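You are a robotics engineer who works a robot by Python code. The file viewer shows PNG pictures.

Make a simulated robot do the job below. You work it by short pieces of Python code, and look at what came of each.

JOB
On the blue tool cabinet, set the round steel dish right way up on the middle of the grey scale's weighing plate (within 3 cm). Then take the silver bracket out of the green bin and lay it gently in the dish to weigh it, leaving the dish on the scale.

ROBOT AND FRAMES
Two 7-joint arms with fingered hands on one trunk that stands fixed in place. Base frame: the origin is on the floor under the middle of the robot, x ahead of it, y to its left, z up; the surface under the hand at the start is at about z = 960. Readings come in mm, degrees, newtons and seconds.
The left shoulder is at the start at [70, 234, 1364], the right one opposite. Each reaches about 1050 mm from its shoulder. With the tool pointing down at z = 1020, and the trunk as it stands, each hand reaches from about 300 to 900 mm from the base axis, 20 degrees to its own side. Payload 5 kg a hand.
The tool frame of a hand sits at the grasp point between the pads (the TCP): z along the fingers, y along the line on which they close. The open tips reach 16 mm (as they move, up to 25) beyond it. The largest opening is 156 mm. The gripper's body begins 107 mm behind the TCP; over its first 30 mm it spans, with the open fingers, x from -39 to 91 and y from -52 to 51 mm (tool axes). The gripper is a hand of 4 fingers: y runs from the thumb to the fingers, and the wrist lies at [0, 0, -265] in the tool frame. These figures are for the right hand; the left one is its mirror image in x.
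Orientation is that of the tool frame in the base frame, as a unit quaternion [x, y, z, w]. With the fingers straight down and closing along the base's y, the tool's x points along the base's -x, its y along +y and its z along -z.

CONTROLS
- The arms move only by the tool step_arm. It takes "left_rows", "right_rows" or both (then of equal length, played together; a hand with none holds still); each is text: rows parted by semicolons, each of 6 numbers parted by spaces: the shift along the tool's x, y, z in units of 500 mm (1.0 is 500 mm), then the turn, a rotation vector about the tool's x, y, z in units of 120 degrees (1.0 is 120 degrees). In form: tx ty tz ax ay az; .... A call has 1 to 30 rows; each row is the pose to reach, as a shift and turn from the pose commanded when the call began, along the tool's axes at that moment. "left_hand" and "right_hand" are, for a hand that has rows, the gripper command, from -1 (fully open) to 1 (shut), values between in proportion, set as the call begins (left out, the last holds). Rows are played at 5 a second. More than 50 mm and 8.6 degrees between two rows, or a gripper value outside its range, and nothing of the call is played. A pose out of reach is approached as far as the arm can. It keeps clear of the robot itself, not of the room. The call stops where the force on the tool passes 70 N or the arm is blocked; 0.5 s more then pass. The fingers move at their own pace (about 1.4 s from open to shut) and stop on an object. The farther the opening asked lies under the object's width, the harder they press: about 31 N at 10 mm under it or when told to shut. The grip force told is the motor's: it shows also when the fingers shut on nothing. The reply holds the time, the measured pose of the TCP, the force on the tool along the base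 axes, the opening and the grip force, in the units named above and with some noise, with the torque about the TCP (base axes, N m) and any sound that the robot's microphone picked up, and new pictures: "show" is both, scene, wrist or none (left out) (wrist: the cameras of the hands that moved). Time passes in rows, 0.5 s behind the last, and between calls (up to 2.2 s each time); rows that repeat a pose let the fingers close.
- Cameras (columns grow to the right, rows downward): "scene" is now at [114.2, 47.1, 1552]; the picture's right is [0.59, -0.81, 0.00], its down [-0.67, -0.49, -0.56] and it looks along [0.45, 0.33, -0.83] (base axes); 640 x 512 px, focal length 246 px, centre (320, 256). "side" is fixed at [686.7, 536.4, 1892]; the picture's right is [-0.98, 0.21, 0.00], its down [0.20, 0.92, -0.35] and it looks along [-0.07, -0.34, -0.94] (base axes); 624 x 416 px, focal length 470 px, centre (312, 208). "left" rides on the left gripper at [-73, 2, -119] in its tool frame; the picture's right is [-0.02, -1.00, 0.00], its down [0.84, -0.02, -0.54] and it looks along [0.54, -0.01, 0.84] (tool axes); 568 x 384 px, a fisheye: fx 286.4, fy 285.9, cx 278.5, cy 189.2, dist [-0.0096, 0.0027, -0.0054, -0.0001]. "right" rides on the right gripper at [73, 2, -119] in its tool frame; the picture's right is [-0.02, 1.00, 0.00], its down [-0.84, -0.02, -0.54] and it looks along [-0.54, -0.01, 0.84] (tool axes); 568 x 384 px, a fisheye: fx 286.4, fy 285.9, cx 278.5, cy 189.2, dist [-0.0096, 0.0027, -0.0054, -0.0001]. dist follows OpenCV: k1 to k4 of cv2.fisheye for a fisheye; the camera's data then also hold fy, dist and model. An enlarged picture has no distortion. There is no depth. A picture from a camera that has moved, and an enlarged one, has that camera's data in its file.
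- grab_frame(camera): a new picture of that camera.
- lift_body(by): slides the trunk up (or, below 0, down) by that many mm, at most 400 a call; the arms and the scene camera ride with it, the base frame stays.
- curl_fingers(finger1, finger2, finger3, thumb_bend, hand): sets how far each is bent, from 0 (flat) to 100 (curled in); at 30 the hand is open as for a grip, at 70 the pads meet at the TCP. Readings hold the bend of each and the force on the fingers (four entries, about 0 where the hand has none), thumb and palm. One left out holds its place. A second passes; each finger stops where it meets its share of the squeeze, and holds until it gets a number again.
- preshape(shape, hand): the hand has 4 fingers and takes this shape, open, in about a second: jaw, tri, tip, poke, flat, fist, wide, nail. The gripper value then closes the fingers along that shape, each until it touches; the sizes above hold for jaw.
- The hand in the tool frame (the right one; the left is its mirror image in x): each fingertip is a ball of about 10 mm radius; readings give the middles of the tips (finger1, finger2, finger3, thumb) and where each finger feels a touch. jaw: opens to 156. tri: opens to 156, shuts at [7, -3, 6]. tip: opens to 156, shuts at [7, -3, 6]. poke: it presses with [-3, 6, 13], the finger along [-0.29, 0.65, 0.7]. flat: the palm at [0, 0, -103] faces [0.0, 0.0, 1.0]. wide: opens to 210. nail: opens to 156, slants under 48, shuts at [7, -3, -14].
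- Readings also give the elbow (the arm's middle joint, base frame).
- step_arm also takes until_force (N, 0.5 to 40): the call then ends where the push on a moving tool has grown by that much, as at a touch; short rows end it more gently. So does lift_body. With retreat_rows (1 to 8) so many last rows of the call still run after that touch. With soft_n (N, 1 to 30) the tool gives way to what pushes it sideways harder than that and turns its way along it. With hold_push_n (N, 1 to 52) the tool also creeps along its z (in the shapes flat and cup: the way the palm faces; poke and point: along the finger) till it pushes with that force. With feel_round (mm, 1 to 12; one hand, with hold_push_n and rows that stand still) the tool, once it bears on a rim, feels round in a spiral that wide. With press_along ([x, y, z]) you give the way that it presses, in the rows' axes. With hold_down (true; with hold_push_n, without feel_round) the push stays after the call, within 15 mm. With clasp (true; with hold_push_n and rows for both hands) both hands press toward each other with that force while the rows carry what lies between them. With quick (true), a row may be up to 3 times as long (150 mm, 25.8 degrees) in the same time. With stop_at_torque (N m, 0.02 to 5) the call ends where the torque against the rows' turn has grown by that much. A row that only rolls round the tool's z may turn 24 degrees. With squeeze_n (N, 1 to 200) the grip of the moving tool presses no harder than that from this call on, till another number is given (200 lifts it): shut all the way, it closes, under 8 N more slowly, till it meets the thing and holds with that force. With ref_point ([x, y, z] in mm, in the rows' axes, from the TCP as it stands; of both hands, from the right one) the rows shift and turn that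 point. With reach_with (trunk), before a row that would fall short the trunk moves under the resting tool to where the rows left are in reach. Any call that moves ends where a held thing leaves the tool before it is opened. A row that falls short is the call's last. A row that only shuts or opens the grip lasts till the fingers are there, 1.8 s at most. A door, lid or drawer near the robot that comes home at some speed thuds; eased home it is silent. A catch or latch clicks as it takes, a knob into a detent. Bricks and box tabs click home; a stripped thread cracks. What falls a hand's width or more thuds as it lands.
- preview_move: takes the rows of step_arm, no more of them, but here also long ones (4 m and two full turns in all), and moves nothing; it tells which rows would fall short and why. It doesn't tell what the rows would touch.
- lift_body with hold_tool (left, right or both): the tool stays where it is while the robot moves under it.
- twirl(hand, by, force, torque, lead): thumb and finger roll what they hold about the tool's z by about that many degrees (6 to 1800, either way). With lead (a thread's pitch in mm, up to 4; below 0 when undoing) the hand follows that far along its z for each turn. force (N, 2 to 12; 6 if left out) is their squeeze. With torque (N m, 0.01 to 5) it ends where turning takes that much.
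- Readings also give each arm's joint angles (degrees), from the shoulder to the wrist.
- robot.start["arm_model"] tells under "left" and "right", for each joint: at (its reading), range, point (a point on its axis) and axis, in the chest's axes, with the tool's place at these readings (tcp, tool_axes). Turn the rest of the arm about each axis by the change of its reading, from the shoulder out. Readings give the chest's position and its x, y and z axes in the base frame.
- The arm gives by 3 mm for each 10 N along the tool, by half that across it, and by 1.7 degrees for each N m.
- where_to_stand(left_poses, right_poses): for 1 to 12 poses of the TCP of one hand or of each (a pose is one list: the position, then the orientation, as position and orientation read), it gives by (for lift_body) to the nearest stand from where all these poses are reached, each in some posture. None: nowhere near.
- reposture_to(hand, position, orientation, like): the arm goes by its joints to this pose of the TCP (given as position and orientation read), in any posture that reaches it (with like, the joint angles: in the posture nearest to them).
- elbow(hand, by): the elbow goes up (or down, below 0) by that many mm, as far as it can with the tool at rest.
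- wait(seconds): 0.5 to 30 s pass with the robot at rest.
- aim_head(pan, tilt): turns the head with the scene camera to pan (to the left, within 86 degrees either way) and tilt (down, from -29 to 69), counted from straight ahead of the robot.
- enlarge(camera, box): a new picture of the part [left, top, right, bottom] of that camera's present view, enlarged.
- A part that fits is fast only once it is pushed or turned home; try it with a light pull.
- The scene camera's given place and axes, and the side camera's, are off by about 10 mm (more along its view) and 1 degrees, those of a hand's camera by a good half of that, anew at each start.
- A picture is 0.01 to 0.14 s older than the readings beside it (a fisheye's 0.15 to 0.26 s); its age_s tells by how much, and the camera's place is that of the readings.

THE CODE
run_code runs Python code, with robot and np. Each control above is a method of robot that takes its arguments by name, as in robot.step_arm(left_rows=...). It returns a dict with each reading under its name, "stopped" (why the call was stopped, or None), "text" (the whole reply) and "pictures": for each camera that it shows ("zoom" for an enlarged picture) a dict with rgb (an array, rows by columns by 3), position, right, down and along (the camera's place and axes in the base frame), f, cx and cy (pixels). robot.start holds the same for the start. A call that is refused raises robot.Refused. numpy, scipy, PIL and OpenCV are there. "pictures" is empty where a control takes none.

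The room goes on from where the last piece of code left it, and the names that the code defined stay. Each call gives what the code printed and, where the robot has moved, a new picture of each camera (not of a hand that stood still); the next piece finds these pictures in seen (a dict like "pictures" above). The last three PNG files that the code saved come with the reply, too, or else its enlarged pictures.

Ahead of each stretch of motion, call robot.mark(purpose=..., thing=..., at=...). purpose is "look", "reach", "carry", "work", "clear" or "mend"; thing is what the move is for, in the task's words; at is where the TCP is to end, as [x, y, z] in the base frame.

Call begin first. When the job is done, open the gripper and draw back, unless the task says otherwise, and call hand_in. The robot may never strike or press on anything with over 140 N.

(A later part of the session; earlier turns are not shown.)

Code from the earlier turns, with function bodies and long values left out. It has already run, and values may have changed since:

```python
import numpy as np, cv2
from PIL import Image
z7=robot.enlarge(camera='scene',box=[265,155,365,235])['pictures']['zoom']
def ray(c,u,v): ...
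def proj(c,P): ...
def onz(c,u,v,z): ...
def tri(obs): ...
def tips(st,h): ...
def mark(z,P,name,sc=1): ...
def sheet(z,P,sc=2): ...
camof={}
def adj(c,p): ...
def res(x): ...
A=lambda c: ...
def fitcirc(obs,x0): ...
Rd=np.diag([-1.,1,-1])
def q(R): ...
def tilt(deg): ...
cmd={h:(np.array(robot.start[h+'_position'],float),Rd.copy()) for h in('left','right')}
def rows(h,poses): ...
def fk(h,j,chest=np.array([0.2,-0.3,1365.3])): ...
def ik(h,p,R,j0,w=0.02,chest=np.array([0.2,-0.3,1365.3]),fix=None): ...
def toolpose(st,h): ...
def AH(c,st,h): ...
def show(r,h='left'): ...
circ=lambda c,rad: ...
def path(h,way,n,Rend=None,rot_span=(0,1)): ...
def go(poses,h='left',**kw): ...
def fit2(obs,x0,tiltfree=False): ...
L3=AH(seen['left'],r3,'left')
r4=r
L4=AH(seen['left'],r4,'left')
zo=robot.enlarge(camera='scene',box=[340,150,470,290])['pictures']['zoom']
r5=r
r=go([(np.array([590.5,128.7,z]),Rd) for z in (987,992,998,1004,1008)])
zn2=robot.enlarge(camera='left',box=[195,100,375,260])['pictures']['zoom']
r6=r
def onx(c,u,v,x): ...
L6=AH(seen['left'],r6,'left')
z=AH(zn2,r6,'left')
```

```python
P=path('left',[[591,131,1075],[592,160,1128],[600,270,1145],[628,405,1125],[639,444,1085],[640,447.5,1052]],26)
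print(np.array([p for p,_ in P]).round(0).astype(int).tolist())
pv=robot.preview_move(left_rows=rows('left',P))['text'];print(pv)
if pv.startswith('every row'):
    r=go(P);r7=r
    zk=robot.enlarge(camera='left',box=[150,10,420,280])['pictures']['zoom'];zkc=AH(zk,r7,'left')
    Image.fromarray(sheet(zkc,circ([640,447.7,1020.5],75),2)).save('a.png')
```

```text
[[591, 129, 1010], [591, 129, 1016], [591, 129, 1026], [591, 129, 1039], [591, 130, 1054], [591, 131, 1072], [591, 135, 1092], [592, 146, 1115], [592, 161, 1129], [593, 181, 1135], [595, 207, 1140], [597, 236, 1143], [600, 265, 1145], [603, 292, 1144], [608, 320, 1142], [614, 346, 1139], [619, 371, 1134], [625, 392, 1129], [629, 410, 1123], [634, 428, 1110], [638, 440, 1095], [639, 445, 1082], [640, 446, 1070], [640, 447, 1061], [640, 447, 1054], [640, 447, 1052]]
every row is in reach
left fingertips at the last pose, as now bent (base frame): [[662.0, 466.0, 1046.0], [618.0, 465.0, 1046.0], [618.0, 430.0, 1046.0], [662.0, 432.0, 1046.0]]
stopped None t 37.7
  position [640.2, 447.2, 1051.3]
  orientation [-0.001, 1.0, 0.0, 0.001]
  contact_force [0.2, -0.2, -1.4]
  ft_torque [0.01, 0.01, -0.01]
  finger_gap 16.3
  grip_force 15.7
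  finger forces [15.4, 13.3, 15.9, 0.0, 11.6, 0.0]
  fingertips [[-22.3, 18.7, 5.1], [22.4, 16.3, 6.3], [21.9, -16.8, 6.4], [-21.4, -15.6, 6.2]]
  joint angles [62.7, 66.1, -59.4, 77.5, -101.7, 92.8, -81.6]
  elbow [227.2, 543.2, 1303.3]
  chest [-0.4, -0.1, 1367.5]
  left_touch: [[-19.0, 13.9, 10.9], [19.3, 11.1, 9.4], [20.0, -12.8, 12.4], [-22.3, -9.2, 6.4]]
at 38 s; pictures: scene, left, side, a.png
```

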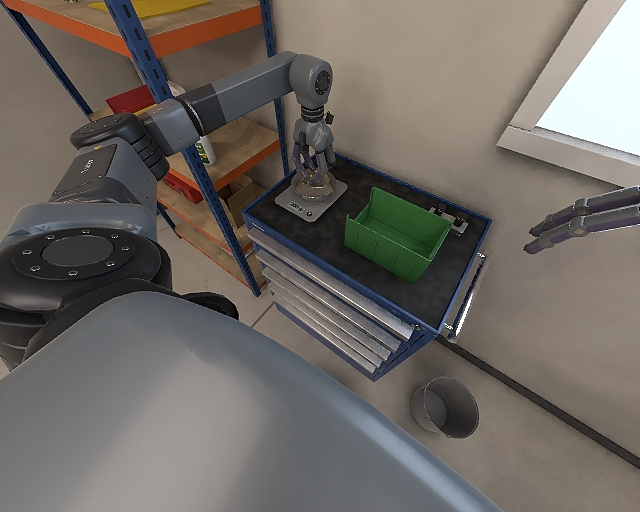

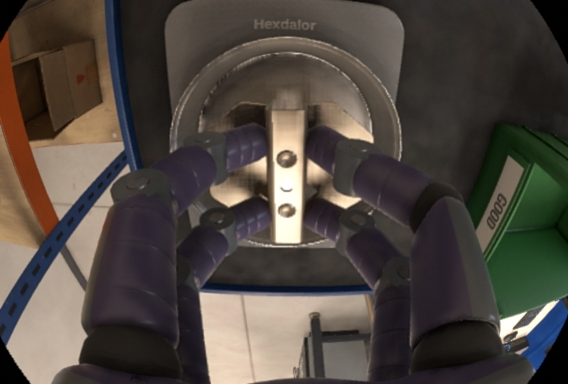

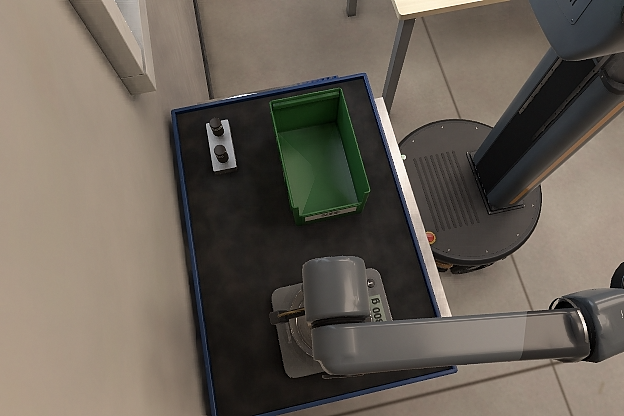

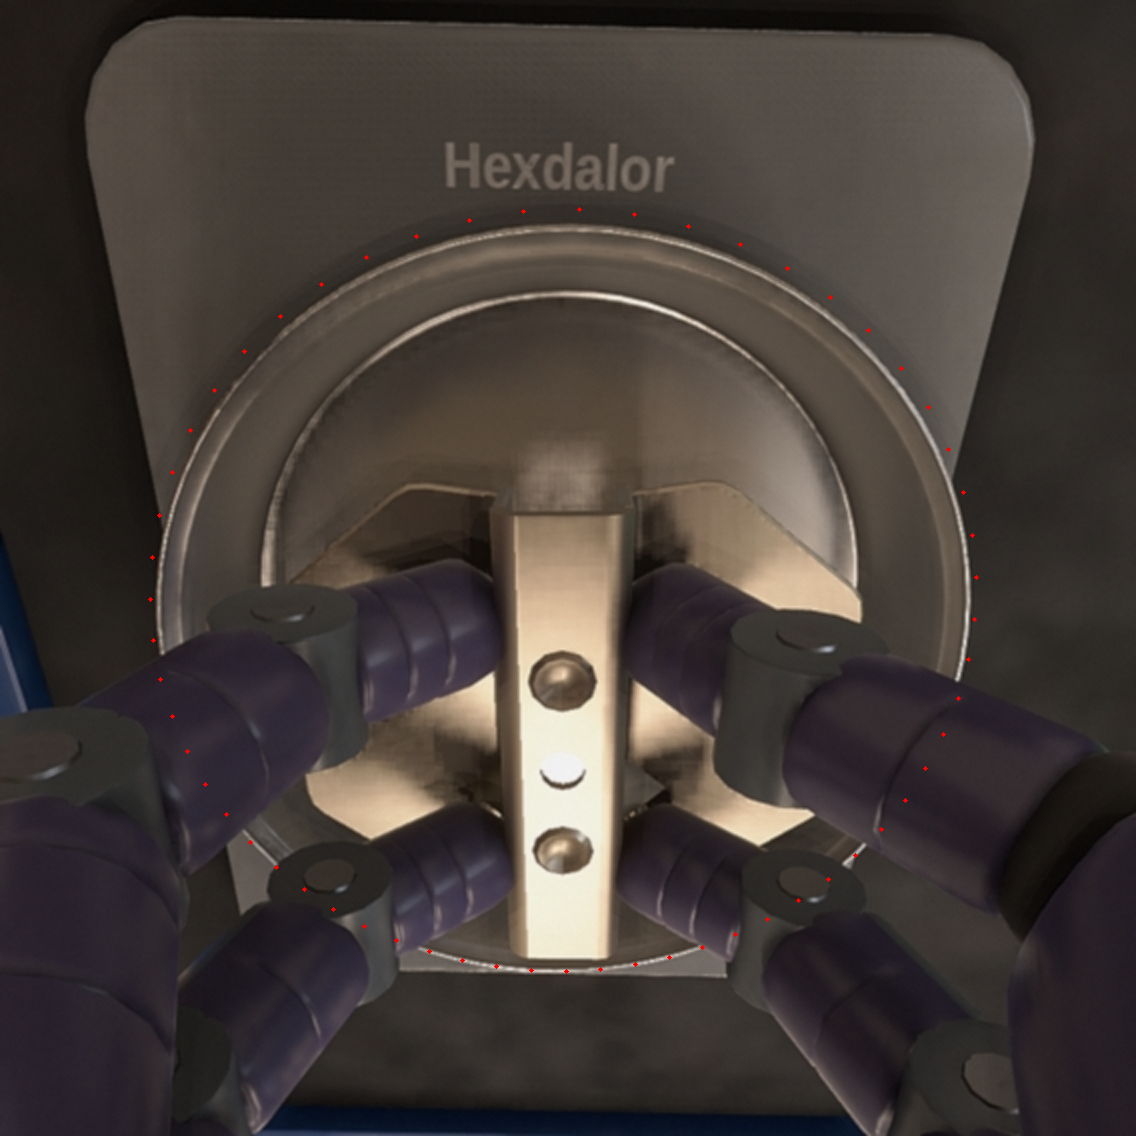

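```python
P=[(np.array([639,447.3,z]),Rd) for z in (1046,1038,1030,1022,1016,1012,1009.5,1007.5,1006,1004.5,1003,1001.5,1000,998.5,997)]
r=go(P,until_force=2.5)
zl=robot.enlarge(camera='scene',box=[265,155,365,235])['pictures']['zoom']
```

```text
stopped stopped in row 8 (left hand): the force on the tool changed by as much as was asked; the commanded pose now lies on the row's line, as far along as the tool got t 40.2
  position [639.0, 446.9, 1014.9]
  orientation [-0.002, 1.0, 0.001, 0.001]
  contact_force [1.0, -1.0, -1.1]
  ft_torque [0.03, 0.01, -0.05]
  finger_gap 16.3
  grip_force 16.1
  finger forces [16.2, 14.8, 16.6, 0.0, 12.2, 0.0]
  fingertips [[-22.3, 18.7, 5.1], [22.4, 16.3, 6.3], [22.7, -18.6, 6.6], [-21.4, -15.6, 6.2]]
  joint angles [59.9, 65.6, -60.3, 76.9, -102.2, 89.0, -81.7]
  elbow [226.4, 542.8, 1296.3]
  chest [-0.6, -0.1, 1367.5]
  left_touch: [[-18.7, 13.9, 11.5], [19.8, 11.4, 10.0], [19.5, -13.0, 11.1], [-22.3, -8.9, 5.6]]
at 40 s; pictures: scene, left, side, 068_zoom.png
```

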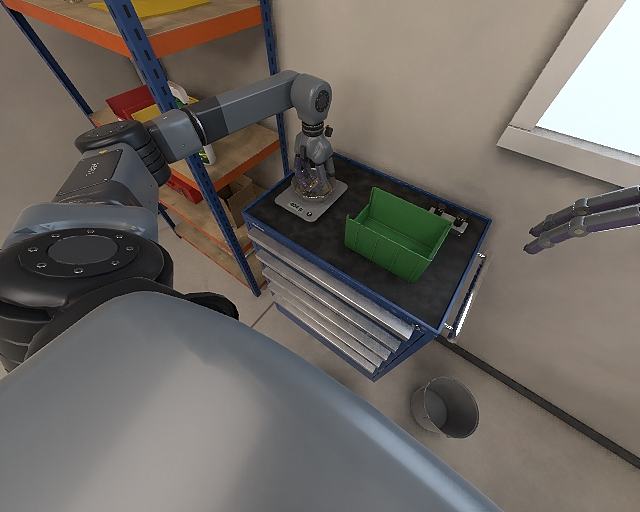

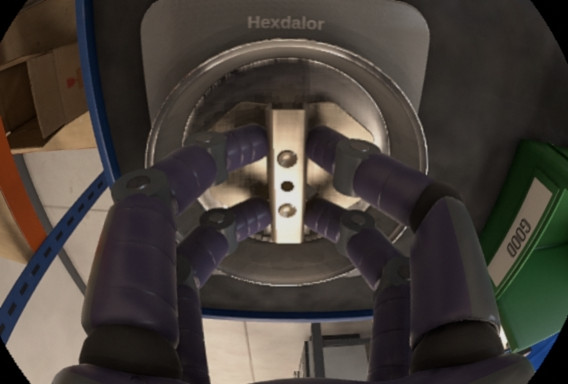

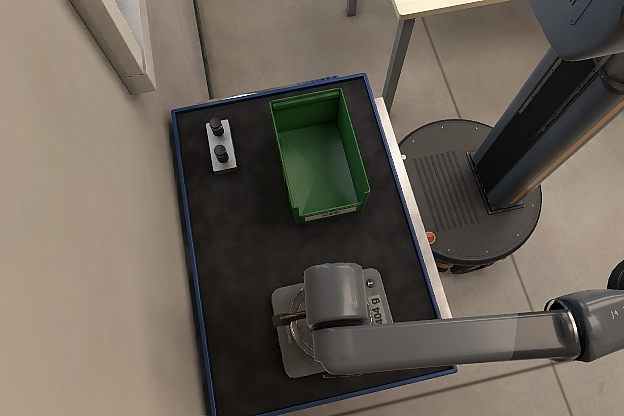

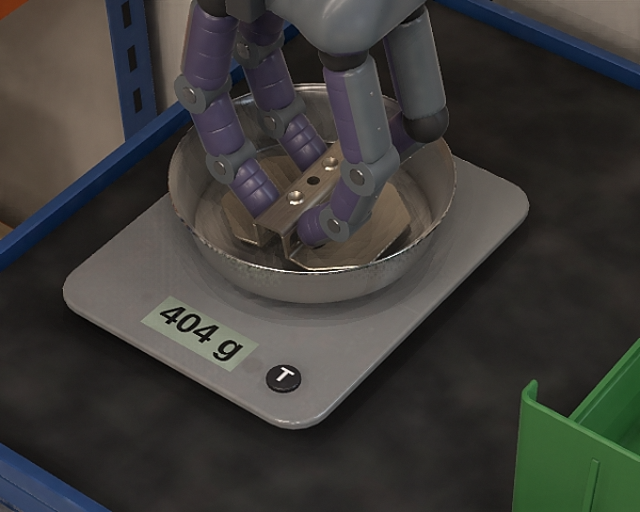

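```python
r8=r
zp=robot.enlarge(camera='scene',box=[288,164,340,206])['pictures']['zoom'];camof[id(zp)]='scene'
zq=robot.enlarge(camera='left',box=[170,45,405,280])['pictures']['zoom'];zqc=AH(zq,r8,'left')
Image.fromarray(sheet(A(zp),None,2)).save('a.png');Image.fromarray(sheet(zqc,None,2)).save('b.png')
# floor ring of the dish on the scale, from the hover view and the empty-dish view
print(fit2([(zkc,u/2,v/2) for u,v in [(560,291),(263,570),(857,560),(350,380),(770,380)]]+[(L3,u,v) for u,v in [(283,55),(202,135),(364,135),(283,209)]]+[(A(z7),u,v) for u,v in [(310,139),(240,155),(375,150)]],[640,448,985,63]))
```

```text
(array([640.229, 448.145, 993.056,  61.521]), array([ 0.1, -0.2,  0.8, -0.7, -0.6,  0.5,  0.2,  0.1, -0.7, -0.6,  1.4,
       -0.4]))
at 40 s; pictures: a.png, b.png
```

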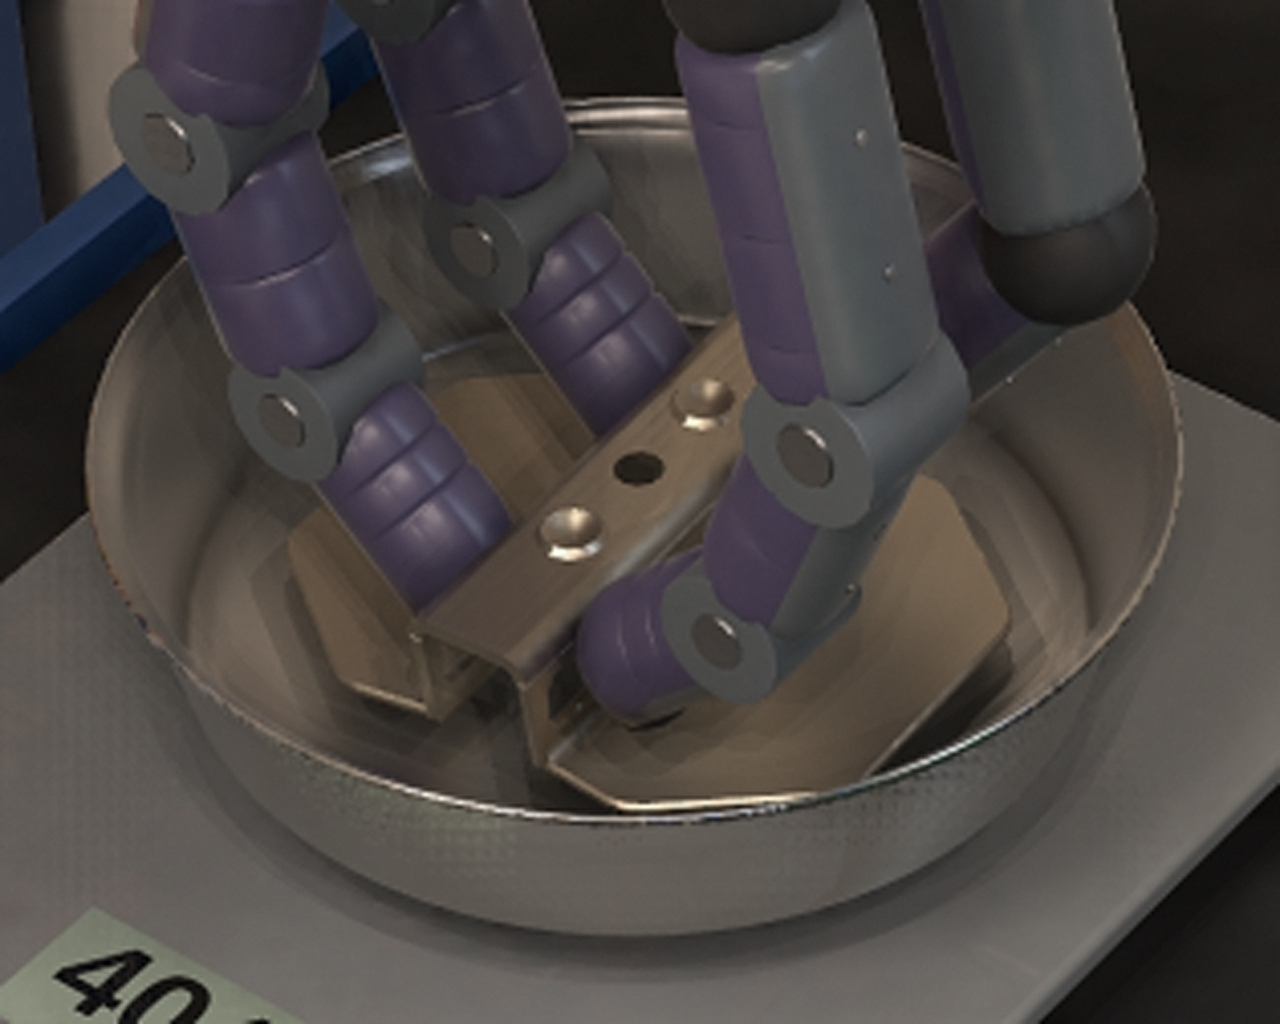

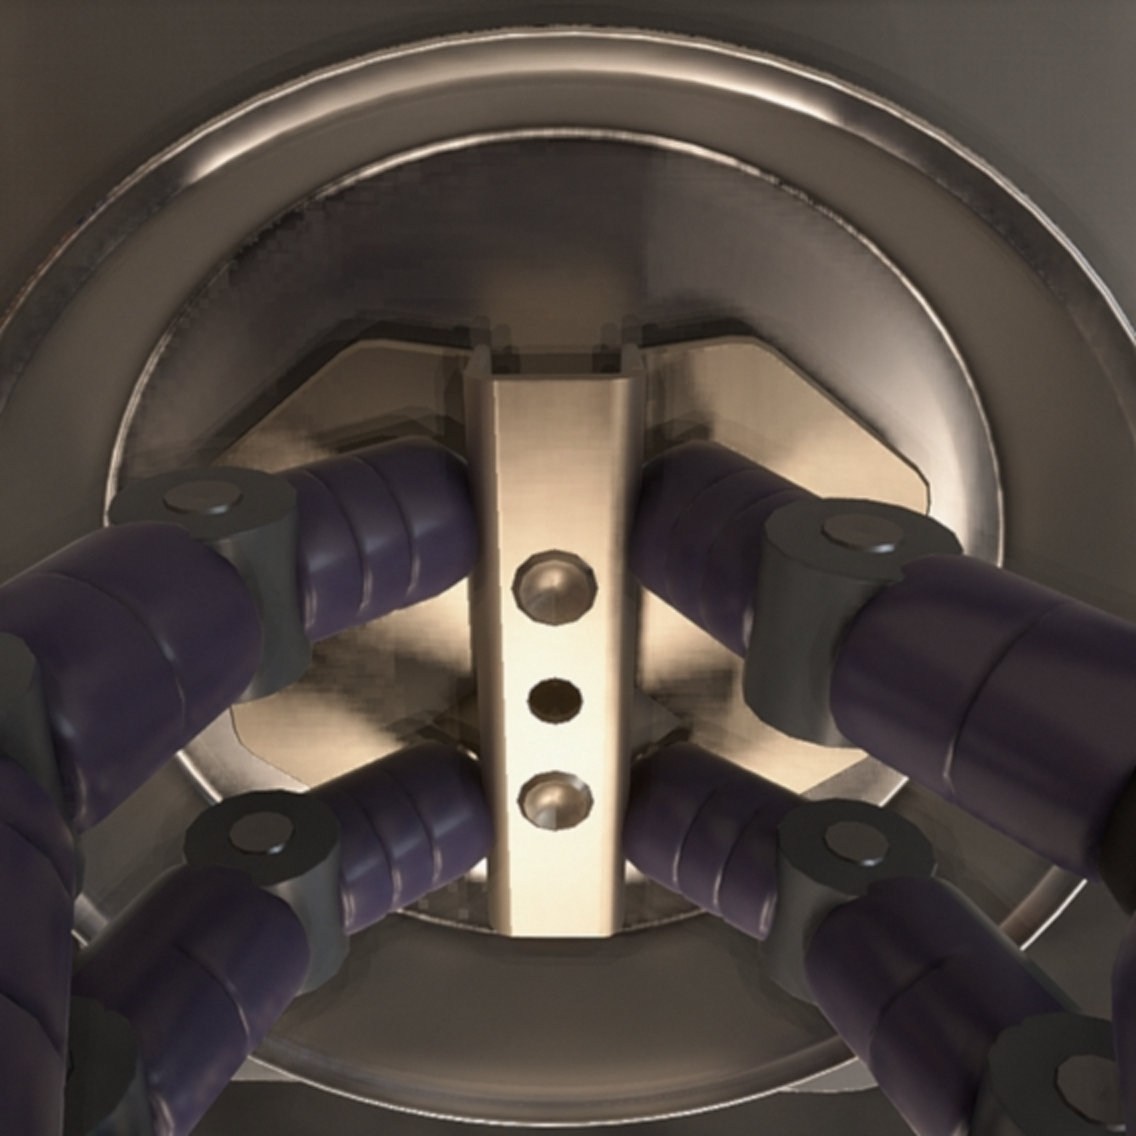

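```python
robot.mark(purpose='clear',thing='silver bracket',at=[570,460,1200])
p0=np.array([639,447.3,1014.5]);cmd['left']=(p0,Rd)
P=[(p0+np.array([0,0,d]),Rd) for d in (-0.5,-0.5,2,8,17,29,43,56)]
r=go(P,left_hand=0.58)
if not r['stopped'] and abs(r['left_contact_force'][2])<1.3 and r['left_finger_gap']>28:
    P=path('left',[[630,449,1120],[570,460,1190]],9)
    pv=robot.preview_move(left_rows=rows('left',P))['text'];print(pv)
    if pv.startswith('every row'): r=go(P,left_hand=-1,squeeze_n=200)
zl=robot.enlarge(camera='scene',box=[265,155,365,235])['pictures']['zoom'];camof[id(zl)]='scene'
zs=robot.enlarge(camera='side',box=[255,255,415,390])['pictures']['zoom'];camof[id(zs)]='side'
```

```text
stopped None t 43.5
  position [640.4, 447.1, 1071.2]
  orientation [-0.002, 1.0, 0.0, 0.001]
  contact_force [0.5, 0.1, -0.2]
  ft_torque [0.04, -0.03, 0.0]
  finger_gap 31.1
  grip_force 0.0
  finger forces [0.1, 0.0, 0.1, 0.0, 0.1, 0.1]
  fingertips [[-22.6, 26.0, 5.7], [22.3, 25.0, 5.9], [22.5, -25.4, 7.0], [-21.7, -25.1, 7.4]]
  joint angles [63.6, 66.2, -58.5, 77.9, -101.6, 94.6, -81.5]
  elbow [226.8, 546.2, 1308.5]
  chest [-0.7, -0.3, 1367.5]
every row is in reach
left fingertips at the last pose, as now bent (base frame): [[592.0, 486.0, 1184.0], [548.0, 485.0, 1184.0], [548.0, 435.0, 1183.0], [592.0, 434.0, 1183.0]]
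stopped None t 45.8
  position [570.1, 460.1, 1189.8]
  orientation [-0.002, 1.0, 0.0, 0.001]
  contact_force [-1.6, 0.5, 0.7]
  ft_torque [0.0, 0.03, 0.02]
  finger_gap 155.6
  grip_force 0.0
  finger forces [0.0, 0.0, 0.0, 0.1, 0.0, 0.0]
  fingertips [[-22.6, 88.7, 6.2], [21.5, 87.7, 6.7], [22.1, -87.7, 7.9], [-23.4, -87.5, 5.6]]
  joint angles [68.1, 77.0, -53.2, 90.0, -95.1, 105.2, -79.1]
  elbow [173.8, 568.3, 1345.4]
  chest [-0.5, -0.2, 1367.5]
at 46 s; pictures: scene, left, side, 075_zoom.png, 076_zoom.png
```

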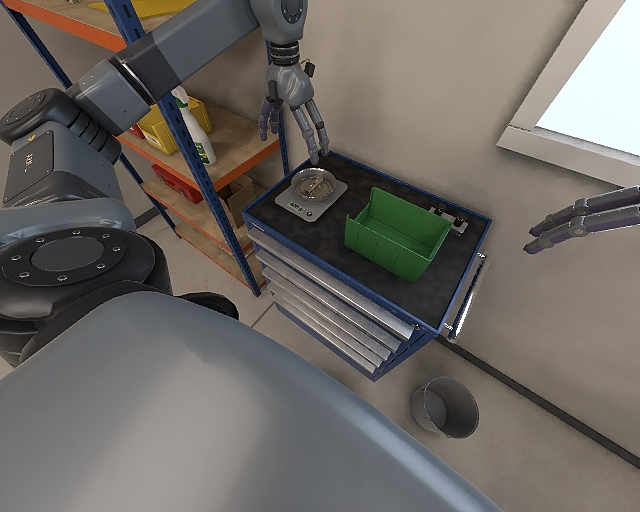

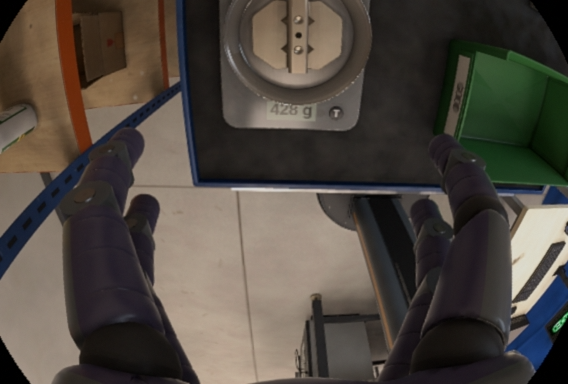

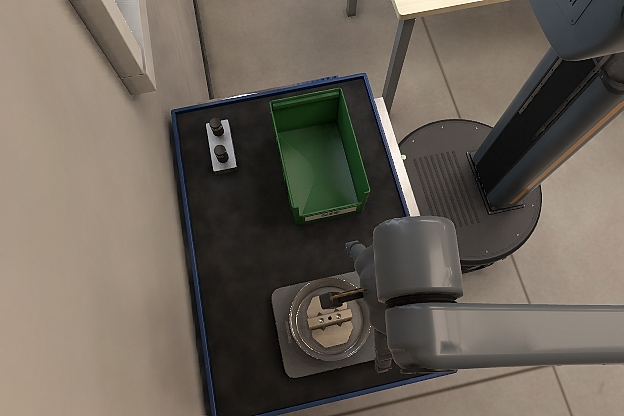

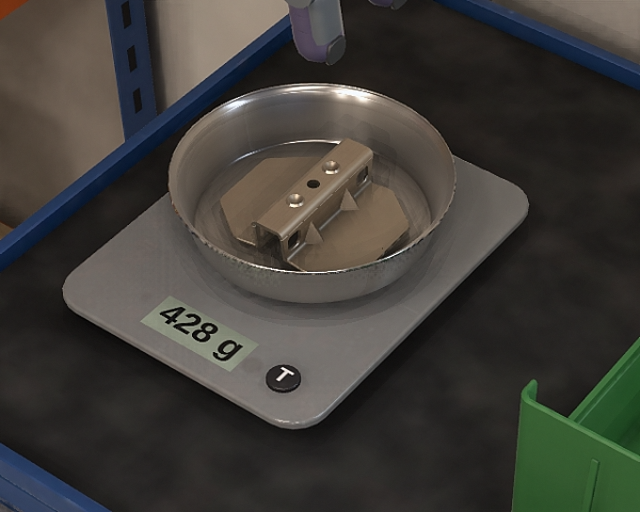

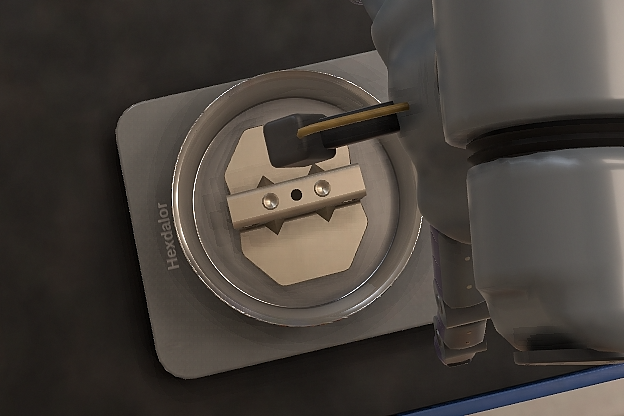

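```python
f=fit2([(A(zl),u,v) for u,v in [(168,179),(305,84),(325,272),(456,180),(210,242)]]+[(A(zs),u,v) for u,v in [(172,200),(290,70),(298,325),(210,108),(210,288),(385,288)]],[640,448,1020,75]);print(f)
print('offset from plate middle',np.linalg.norm(f[0][:2]-[629.5,449]).round(1))
print('bracket',tri([(A(zl),314,184),(A(zs),296,195)]))
```

```text
(array([ 639.36 ,  447.731, 1021.508,   74.176]), array([ 0.9,  0.2,  0.9,  1. , -1.1, -0. ,  0. , -0. , -1.4,  0. , -0.5]))
offset from plate middle 9.9
bracket (array([ 639.8,  447.3, 1014.2]), [0.3, 0.3])
at 46 s; pictures: none, as the robot has not moved
```

Request:
hand_in()

```text
Handed in.
```

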